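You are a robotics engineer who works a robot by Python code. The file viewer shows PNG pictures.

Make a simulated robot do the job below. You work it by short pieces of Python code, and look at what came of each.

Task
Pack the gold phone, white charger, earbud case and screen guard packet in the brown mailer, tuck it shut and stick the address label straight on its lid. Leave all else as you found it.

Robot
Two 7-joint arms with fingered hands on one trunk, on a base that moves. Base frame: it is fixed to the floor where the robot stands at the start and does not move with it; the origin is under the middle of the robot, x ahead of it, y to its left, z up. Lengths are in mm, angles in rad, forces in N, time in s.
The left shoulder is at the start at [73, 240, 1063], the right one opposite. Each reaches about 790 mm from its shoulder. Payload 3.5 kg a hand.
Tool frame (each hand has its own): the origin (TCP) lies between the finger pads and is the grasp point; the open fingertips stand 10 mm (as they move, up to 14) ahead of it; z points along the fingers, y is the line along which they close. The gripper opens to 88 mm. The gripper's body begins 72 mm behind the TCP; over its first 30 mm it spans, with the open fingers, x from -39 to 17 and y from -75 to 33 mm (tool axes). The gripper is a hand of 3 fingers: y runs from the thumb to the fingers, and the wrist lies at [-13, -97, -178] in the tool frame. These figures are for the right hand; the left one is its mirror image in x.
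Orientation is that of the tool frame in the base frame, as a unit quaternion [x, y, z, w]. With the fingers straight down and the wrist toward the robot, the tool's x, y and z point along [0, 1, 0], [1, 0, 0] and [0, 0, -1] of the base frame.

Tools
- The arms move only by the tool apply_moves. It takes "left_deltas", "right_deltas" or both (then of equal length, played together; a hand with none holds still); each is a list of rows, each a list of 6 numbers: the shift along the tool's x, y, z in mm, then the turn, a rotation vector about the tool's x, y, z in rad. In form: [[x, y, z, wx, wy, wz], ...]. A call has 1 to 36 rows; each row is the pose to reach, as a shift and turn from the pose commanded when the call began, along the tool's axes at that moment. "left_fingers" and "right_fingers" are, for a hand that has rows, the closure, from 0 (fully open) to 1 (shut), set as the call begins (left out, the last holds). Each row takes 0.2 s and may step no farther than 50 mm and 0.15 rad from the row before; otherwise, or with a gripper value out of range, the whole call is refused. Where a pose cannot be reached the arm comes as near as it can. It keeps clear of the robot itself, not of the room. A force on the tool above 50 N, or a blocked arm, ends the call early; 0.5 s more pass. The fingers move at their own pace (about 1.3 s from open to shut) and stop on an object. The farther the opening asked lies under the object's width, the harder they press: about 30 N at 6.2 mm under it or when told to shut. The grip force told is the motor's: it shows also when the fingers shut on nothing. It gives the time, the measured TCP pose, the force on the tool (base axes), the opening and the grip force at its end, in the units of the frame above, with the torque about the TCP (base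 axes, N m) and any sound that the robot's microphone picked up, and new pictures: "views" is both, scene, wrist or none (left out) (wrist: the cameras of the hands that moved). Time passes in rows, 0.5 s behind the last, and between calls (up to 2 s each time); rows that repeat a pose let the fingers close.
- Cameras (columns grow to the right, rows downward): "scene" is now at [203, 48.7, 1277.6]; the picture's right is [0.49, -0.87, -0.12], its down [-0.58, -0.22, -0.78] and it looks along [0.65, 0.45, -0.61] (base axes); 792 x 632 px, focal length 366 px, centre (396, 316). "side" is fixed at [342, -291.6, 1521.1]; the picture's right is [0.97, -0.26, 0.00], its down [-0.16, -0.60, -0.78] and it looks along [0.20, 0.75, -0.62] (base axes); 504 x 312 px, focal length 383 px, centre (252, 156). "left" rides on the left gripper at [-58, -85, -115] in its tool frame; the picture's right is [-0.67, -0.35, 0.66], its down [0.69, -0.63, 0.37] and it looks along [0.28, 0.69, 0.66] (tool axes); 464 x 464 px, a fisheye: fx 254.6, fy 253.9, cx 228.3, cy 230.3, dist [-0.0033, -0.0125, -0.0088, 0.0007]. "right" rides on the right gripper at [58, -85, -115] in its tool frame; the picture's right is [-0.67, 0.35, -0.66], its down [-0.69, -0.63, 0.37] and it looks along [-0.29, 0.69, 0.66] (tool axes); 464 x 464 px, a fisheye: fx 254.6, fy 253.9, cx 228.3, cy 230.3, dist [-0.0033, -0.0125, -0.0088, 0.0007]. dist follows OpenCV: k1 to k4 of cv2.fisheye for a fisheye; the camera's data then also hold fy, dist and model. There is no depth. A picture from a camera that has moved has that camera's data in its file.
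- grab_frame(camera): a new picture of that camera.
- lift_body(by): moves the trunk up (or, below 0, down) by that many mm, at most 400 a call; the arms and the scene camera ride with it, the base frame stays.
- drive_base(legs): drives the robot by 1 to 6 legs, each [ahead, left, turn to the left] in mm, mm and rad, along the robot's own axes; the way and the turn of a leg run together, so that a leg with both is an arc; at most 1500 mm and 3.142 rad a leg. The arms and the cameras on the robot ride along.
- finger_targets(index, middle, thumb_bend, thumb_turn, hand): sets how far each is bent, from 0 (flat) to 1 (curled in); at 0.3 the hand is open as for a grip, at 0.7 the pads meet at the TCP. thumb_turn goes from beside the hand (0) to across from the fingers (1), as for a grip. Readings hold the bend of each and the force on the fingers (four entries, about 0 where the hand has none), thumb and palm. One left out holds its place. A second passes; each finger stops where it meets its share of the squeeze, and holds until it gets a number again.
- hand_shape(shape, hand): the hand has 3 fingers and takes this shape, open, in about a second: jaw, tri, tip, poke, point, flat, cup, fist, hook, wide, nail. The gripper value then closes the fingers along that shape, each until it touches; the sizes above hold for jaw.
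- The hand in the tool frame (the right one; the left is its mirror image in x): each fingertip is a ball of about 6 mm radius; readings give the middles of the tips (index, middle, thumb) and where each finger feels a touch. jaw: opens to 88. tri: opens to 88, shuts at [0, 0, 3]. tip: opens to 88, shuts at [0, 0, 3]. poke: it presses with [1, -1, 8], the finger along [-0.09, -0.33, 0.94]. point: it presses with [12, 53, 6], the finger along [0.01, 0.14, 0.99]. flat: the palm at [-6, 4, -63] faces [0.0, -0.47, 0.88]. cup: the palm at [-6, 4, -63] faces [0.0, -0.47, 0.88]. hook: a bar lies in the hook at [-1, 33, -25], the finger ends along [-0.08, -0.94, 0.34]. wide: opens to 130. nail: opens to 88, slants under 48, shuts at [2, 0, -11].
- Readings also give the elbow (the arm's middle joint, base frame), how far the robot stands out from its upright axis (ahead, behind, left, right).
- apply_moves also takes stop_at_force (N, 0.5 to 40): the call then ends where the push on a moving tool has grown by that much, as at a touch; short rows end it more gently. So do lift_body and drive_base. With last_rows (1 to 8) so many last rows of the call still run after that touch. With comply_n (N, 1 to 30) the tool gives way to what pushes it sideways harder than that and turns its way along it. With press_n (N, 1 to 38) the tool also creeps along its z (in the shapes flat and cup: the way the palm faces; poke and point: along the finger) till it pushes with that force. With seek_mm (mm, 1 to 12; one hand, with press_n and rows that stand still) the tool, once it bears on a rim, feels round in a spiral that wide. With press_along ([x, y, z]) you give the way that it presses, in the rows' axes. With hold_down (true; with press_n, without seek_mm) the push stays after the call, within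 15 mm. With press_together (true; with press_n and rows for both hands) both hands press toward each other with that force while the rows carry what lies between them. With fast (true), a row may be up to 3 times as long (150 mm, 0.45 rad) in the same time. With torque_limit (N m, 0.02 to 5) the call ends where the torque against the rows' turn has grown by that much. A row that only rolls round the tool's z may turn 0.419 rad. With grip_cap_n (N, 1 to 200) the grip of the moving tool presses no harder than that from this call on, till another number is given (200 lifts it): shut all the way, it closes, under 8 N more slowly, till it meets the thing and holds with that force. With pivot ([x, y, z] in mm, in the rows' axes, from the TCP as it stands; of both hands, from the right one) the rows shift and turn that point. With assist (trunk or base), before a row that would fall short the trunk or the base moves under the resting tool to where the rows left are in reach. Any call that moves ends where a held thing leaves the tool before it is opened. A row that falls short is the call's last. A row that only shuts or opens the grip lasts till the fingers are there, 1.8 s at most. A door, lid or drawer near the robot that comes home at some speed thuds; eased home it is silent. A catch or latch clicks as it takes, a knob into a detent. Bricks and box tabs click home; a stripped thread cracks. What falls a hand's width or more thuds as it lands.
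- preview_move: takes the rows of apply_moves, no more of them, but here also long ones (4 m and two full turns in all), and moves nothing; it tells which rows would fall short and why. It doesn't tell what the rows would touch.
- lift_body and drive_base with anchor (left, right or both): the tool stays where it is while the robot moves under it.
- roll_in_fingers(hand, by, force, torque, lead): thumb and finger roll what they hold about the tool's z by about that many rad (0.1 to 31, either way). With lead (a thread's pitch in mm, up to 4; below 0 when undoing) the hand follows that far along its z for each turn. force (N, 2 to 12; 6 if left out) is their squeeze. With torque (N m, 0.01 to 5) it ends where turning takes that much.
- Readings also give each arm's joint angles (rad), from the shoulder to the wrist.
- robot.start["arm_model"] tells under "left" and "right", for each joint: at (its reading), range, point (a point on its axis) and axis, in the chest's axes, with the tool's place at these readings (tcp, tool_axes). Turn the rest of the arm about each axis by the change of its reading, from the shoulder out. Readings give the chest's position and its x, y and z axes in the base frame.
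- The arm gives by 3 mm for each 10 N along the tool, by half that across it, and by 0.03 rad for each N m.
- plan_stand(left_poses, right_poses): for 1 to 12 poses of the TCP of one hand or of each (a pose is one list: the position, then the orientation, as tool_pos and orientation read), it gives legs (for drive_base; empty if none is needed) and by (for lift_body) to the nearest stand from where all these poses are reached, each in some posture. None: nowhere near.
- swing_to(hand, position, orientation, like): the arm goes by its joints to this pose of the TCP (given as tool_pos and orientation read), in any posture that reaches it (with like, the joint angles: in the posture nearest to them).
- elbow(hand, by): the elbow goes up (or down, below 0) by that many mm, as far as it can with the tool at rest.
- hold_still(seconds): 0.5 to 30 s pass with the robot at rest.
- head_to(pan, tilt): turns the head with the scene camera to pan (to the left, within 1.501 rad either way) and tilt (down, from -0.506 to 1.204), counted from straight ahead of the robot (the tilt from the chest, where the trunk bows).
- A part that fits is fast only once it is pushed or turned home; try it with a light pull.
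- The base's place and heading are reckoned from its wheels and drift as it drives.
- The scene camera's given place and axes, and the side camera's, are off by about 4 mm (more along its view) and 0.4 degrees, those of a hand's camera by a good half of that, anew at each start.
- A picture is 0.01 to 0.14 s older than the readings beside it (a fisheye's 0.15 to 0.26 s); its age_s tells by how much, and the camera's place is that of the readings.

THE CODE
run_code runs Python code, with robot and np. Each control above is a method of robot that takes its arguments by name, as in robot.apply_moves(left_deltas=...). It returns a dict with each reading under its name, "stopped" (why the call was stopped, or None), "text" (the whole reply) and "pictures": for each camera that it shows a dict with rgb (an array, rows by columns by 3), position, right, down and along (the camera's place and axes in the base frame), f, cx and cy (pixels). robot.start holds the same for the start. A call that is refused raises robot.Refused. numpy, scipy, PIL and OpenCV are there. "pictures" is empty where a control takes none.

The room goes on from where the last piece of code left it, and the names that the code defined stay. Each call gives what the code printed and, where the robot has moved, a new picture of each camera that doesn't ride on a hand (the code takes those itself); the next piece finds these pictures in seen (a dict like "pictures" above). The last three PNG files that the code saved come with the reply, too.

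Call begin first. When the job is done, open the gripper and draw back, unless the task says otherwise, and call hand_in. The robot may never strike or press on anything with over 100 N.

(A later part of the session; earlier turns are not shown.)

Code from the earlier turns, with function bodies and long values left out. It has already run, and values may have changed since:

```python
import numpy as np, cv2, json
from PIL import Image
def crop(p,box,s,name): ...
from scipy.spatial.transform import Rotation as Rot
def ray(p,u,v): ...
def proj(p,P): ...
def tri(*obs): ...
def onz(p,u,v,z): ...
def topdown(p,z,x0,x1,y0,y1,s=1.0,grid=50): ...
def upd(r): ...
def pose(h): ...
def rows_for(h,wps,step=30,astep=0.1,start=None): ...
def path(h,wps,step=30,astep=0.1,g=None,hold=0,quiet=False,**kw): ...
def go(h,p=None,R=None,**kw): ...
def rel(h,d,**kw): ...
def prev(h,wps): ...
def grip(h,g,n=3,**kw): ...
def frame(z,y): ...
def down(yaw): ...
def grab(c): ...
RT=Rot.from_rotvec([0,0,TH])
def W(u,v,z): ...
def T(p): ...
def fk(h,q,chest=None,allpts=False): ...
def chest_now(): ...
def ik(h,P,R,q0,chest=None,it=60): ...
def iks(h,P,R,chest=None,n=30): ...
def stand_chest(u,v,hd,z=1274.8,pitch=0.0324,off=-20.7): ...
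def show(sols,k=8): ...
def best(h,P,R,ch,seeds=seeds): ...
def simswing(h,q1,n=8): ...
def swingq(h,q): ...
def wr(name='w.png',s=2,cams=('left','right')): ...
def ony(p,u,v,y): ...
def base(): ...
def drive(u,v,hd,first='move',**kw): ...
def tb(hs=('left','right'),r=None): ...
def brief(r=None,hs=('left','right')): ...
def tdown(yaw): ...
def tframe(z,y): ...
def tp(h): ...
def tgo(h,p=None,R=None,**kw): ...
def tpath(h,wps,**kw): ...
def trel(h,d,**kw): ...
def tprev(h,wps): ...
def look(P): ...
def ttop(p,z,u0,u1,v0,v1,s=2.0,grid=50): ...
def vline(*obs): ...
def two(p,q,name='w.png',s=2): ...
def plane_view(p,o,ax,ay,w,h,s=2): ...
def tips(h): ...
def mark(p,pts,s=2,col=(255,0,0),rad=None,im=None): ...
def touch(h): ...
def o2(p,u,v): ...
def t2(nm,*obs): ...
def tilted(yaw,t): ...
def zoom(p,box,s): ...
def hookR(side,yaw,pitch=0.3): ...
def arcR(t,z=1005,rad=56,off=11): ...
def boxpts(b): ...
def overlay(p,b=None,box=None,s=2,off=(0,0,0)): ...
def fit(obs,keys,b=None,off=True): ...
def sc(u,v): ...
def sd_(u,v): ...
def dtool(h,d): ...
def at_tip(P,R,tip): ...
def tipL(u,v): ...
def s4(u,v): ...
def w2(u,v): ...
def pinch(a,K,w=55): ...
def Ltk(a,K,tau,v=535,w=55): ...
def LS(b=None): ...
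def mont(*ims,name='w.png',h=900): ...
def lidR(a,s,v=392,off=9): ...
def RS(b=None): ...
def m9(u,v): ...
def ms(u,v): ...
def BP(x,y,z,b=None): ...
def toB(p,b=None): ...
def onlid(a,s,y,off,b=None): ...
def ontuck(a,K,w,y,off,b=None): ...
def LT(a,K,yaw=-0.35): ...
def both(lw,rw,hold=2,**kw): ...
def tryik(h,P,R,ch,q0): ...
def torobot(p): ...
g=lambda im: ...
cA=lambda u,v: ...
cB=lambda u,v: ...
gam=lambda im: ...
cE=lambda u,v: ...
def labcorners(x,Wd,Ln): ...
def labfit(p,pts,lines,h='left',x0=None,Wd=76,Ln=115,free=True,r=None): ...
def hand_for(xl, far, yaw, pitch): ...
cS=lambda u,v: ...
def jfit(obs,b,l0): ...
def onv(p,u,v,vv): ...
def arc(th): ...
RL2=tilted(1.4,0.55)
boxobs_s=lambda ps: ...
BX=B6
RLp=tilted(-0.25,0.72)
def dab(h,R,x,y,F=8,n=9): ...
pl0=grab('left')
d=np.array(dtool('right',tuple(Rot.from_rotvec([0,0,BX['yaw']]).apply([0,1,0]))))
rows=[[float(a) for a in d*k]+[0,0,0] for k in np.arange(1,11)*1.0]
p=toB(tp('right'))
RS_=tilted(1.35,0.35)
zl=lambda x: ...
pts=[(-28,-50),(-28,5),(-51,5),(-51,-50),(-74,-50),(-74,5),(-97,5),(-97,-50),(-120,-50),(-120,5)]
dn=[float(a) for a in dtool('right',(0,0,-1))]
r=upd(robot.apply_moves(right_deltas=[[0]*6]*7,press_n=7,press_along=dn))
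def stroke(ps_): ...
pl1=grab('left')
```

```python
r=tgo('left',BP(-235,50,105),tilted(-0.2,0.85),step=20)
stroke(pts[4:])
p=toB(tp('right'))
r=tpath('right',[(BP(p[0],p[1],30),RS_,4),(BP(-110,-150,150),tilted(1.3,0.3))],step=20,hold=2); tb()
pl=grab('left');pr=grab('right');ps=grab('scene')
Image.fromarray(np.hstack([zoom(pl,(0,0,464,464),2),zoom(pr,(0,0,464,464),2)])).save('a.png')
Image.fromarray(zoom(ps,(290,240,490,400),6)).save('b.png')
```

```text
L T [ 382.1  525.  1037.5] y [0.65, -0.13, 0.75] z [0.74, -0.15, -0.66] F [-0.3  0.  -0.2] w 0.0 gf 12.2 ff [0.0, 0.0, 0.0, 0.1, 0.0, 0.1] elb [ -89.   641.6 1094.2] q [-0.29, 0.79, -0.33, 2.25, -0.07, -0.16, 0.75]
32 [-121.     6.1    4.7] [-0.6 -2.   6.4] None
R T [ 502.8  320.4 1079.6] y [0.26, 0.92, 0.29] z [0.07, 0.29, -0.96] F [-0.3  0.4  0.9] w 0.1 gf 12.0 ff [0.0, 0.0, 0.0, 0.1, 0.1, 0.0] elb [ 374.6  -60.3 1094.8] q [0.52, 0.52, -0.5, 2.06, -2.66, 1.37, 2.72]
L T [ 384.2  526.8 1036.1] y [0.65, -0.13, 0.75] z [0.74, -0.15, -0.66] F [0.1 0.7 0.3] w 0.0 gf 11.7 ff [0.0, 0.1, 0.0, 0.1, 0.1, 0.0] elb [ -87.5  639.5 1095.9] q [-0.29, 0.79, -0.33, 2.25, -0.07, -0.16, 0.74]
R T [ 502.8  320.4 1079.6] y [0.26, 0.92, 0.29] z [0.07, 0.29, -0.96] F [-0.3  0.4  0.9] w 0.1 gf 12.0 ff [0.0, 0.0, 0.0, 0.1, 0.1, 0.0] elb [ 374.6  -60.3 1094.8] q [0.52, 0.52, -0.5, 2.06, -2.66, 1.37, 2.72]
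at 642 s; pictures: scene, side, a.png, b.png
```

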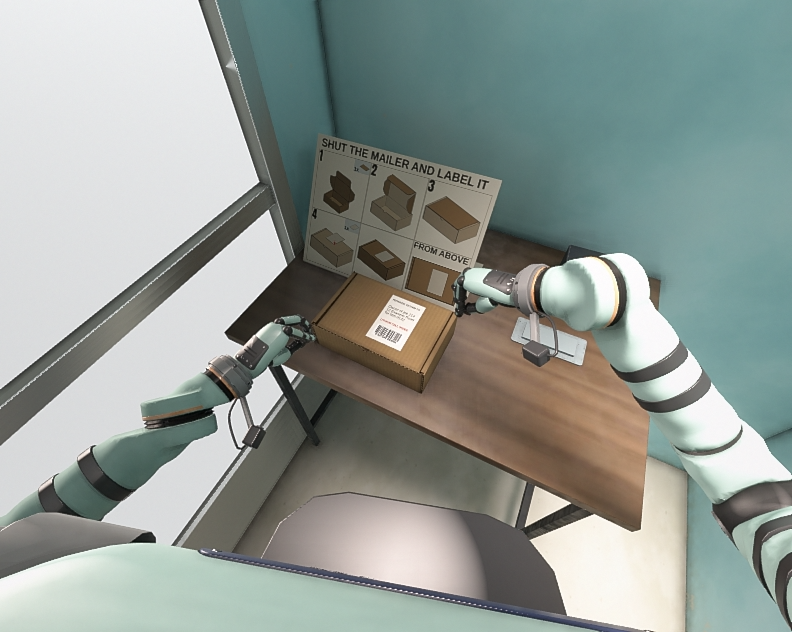

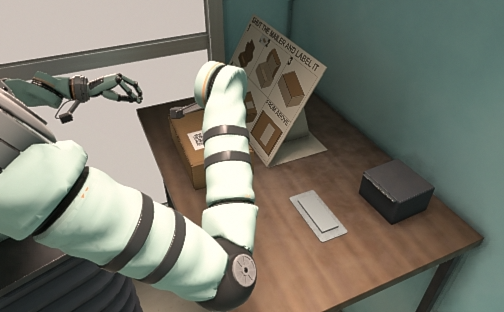

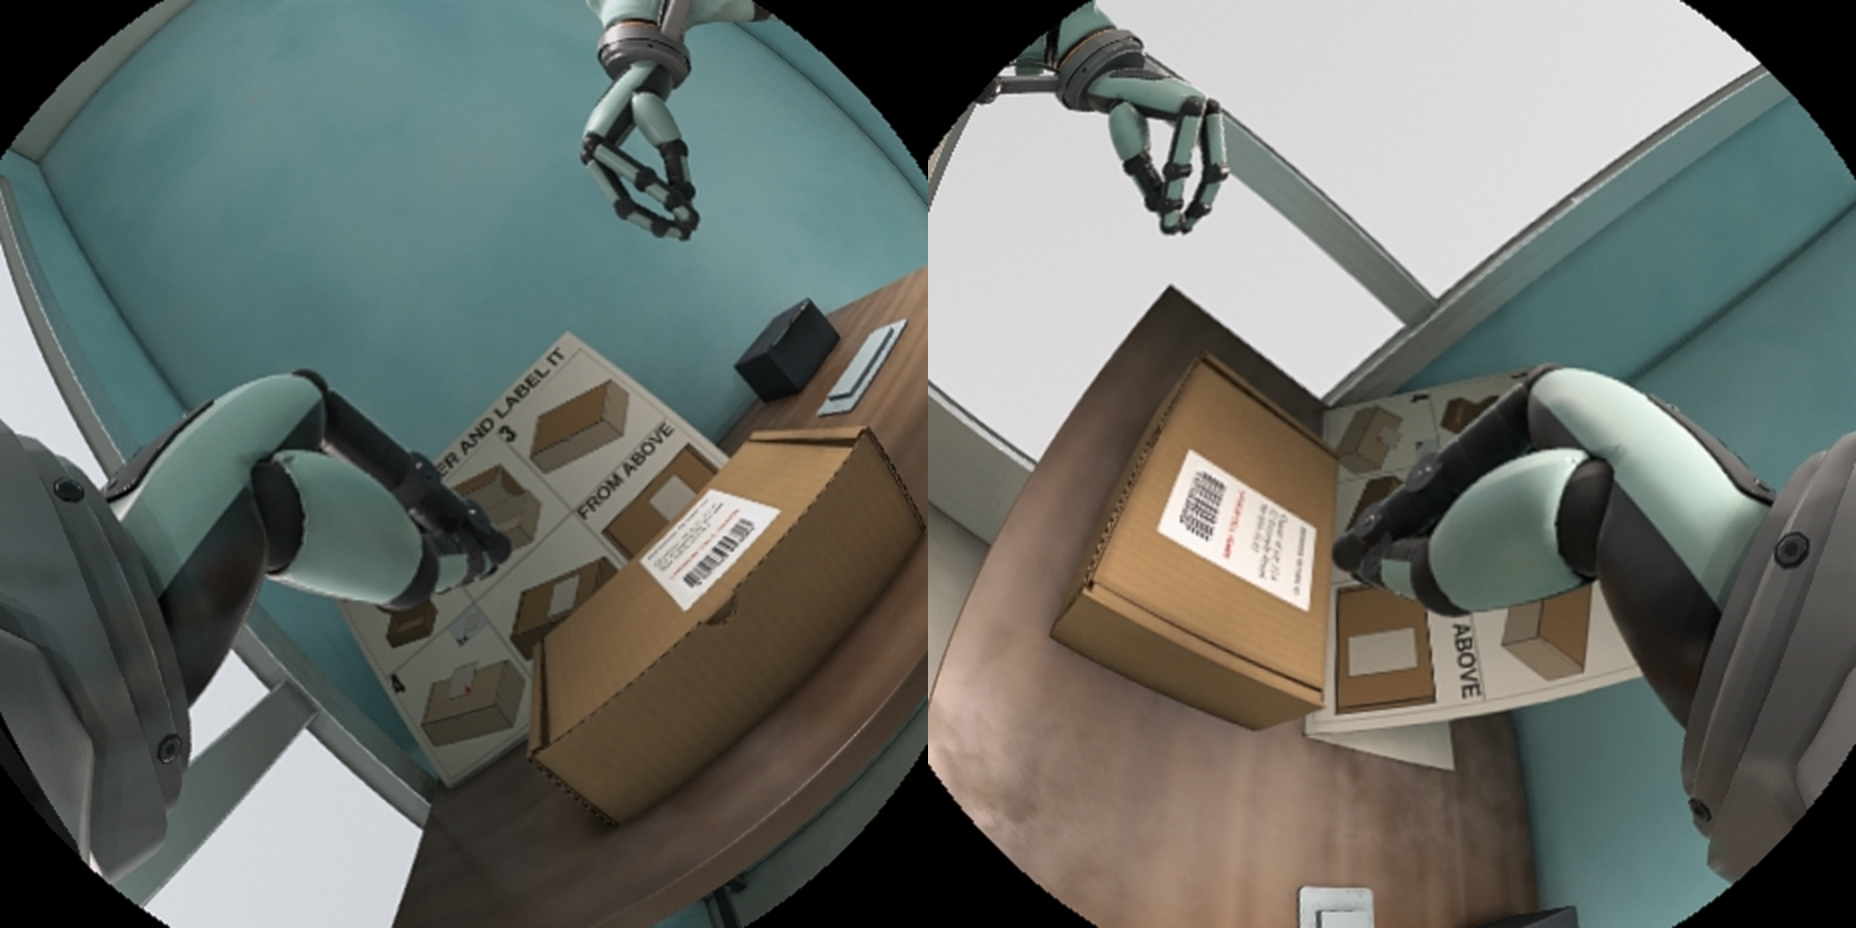

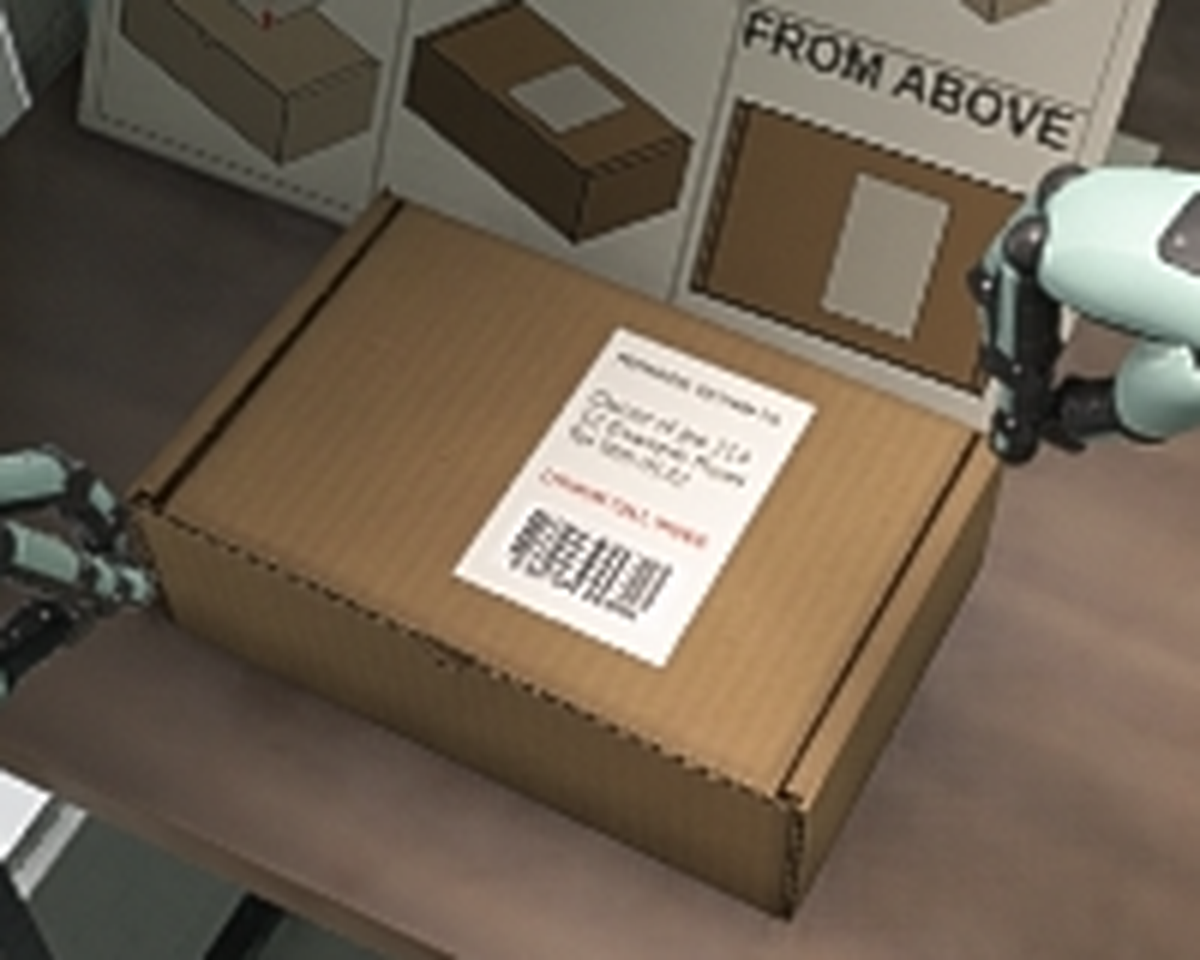

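```python
r=tpath('right',[((470,200,1100),tilted(1.1,0.5)),((430,80,1100),tilted(0.8,0.6))],step=28,g=0.0)
r=tgo('left',(360,520,1090),tilted(0.05,0.85),step=20,g=0.0,hold=4); tb()
plA=grab('left')
r=upd(robot.hold_still(seconds=20))
plB=grab('left'); ps=grab('scene'); pd=grab('side')
mont(zoom(plA,(220,200,464,444),4),zoom(plB,(220,200,464,444),4),name='a.png')
s0=robot.start['pictures']['side']['rgb']
Image.fromarray(np.vstack([cv2.resize(s0,None,fx=2,fy=2,interpolation=cv2.INTER_CUBIC),cv2.resize(pd['rgb'],None,fx=2,fy=2,interpolation=cv2.INTER_CUBIC)])).save('b.png')
im=ttop(ps,930,430,650,320,620,s=3.5,grid=50); Image.fromarray(np.asarray(im)).save('c.png')
```

```text
R T [ 461.6  171.6 1098.5] y [0.44, 0.74, 0.51] z [0.26, 0.43, -0.86] F [ 1.6  0.9 -0.2] w 87.7 gf 0.1 ff [0.0, 0.1, 0.0, 0.0, 0.0, 0.1] elb [ 200.5 -140.1 1043.6] q [-0.13, 0.52, -0.01, 2.51, -2.58, 1.27, 2.57]
  stopped: None ['right hand out of reach, approached as far as the arm can: row 7 (row 7: joint 4 at its end (1 is at the shoulder); short by 20.0 mm and 0.052 rad)']
L T [ 360.2  521.6 1086. ] y [0.66, 0.02, 0.75] z [0.75, 0.02, -0.66] F [-0.1 -0.9  0.8] w 81.9 gf 0.1 ff [0.0, 0.1, 0.1, 0.0, 0.1, 0.0] elb [-110.1  584.2 1070.6] q [-0.4, 0.59, -0.27, 2.51, -0.08, -0.55, 0.77]
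  stopped: None ['left hand out of reach, approached as far as the arm can: row 3 (row 3: joint 4 at its end (1 is at the shoulder); short by 5.0 mm and 0.017 rad)']
L T [ 360.2  521.6 1086. ] y [0.66, 0.02, 0.75] z [0.75, 0.02, -0.66] F [-0.1 -0.9  0.8] w 81.9 gf 0.1 ff [0.0, 0.1, 0.1, 0.0, 0.1, 0.0] elb [-110.1  584.2 1070.6] q [-0.4, 0.59, -0.27, 2.51, -0.08, -0.55, 0.77]
R T [ 461.2  169.2 1098.5] y [0.44, 0.74, 0.51] z [0.27, 0.43, -0.86] F [ 0.2  0.5 -0.1] w 87.7 gf 0.1 ff [0.0, 0.1, 0.1, 0.0, 0.0, 0.0] elb [ 199.8 -143.7 1046.8] q [-0.13, 0.52, -0.0, 2.51, -2.58, 1.27, 2.57]
  stopped: None ['left hand out of reach, approached as far as the arm can: row 3 (row 3: joint 4 at its end (1 is at the shoulder); short by 5.0 mm and 0.017 rad)']
at 668 s; pictures: scene, side, a.png, b.png, c.png
```

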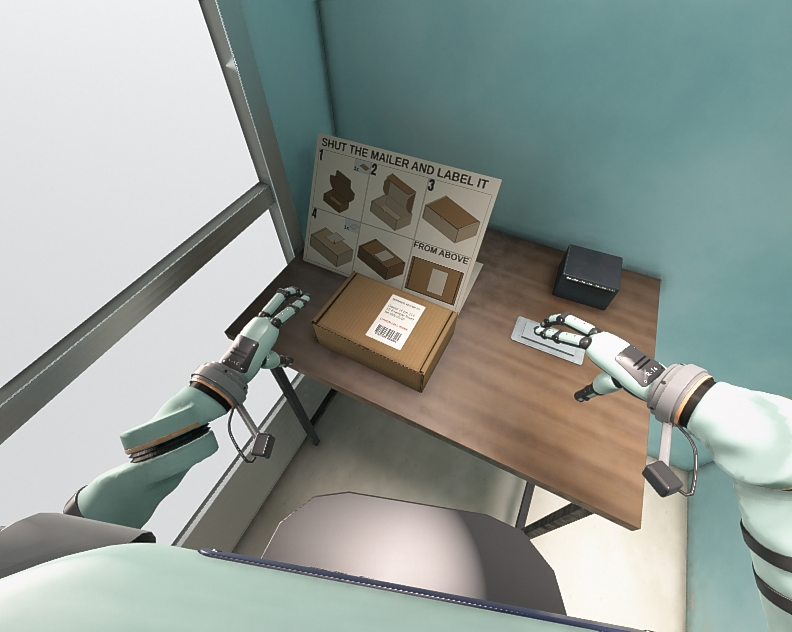

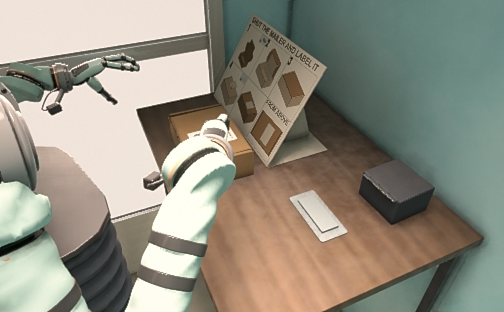

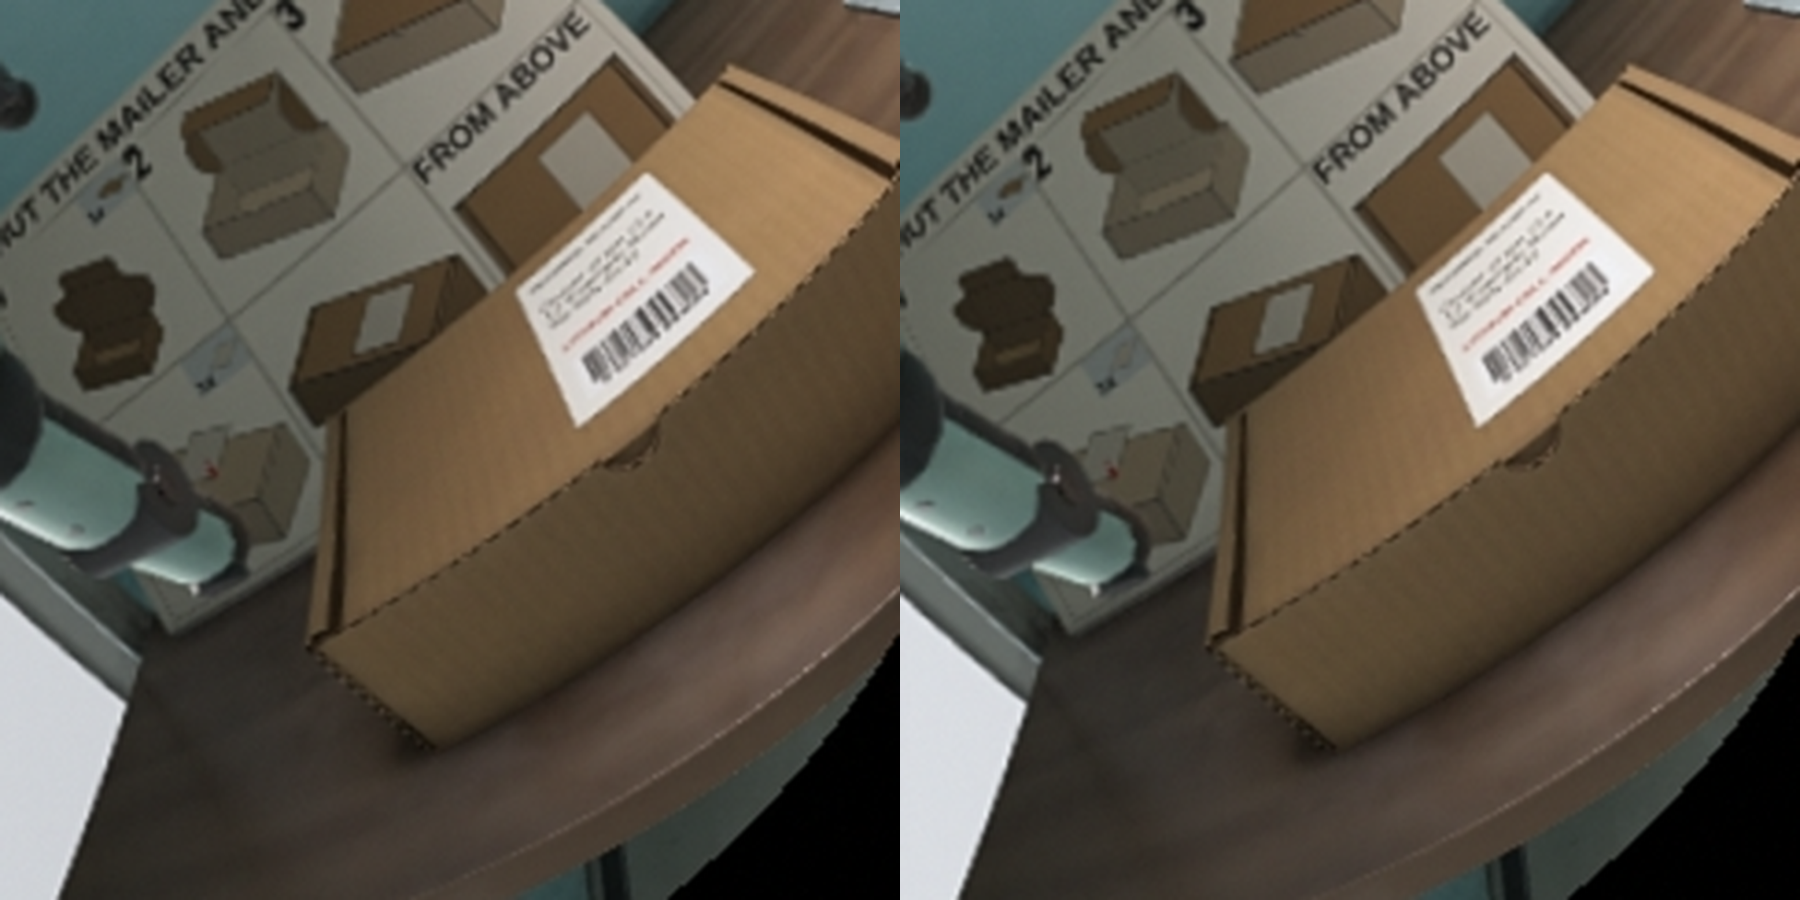

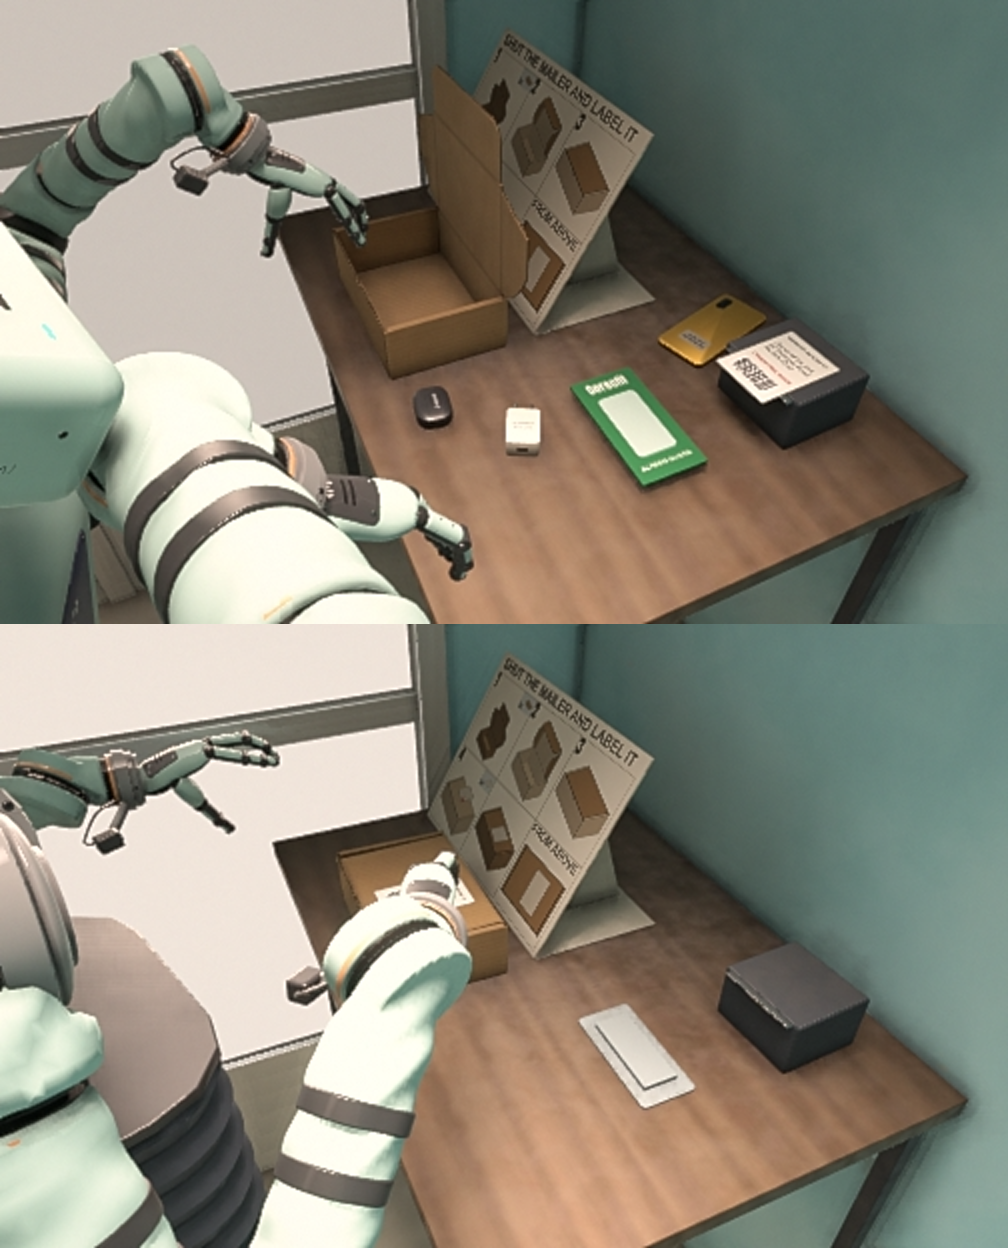

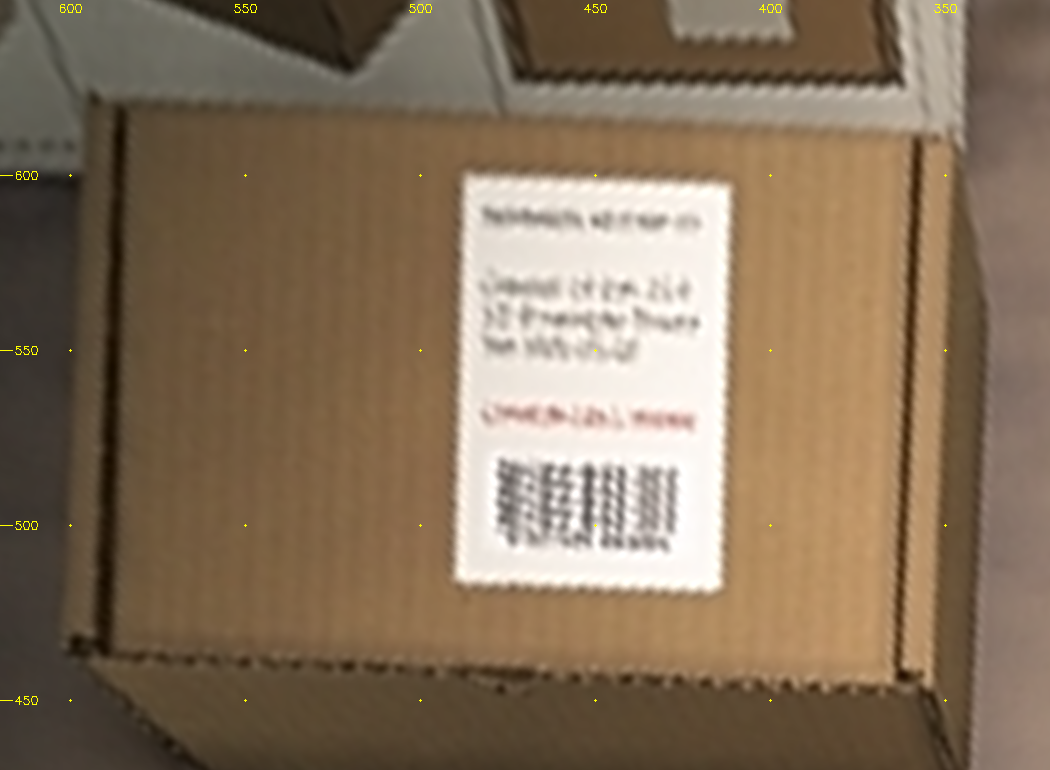

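Request:
hand_in()

```text
Handed in.
```

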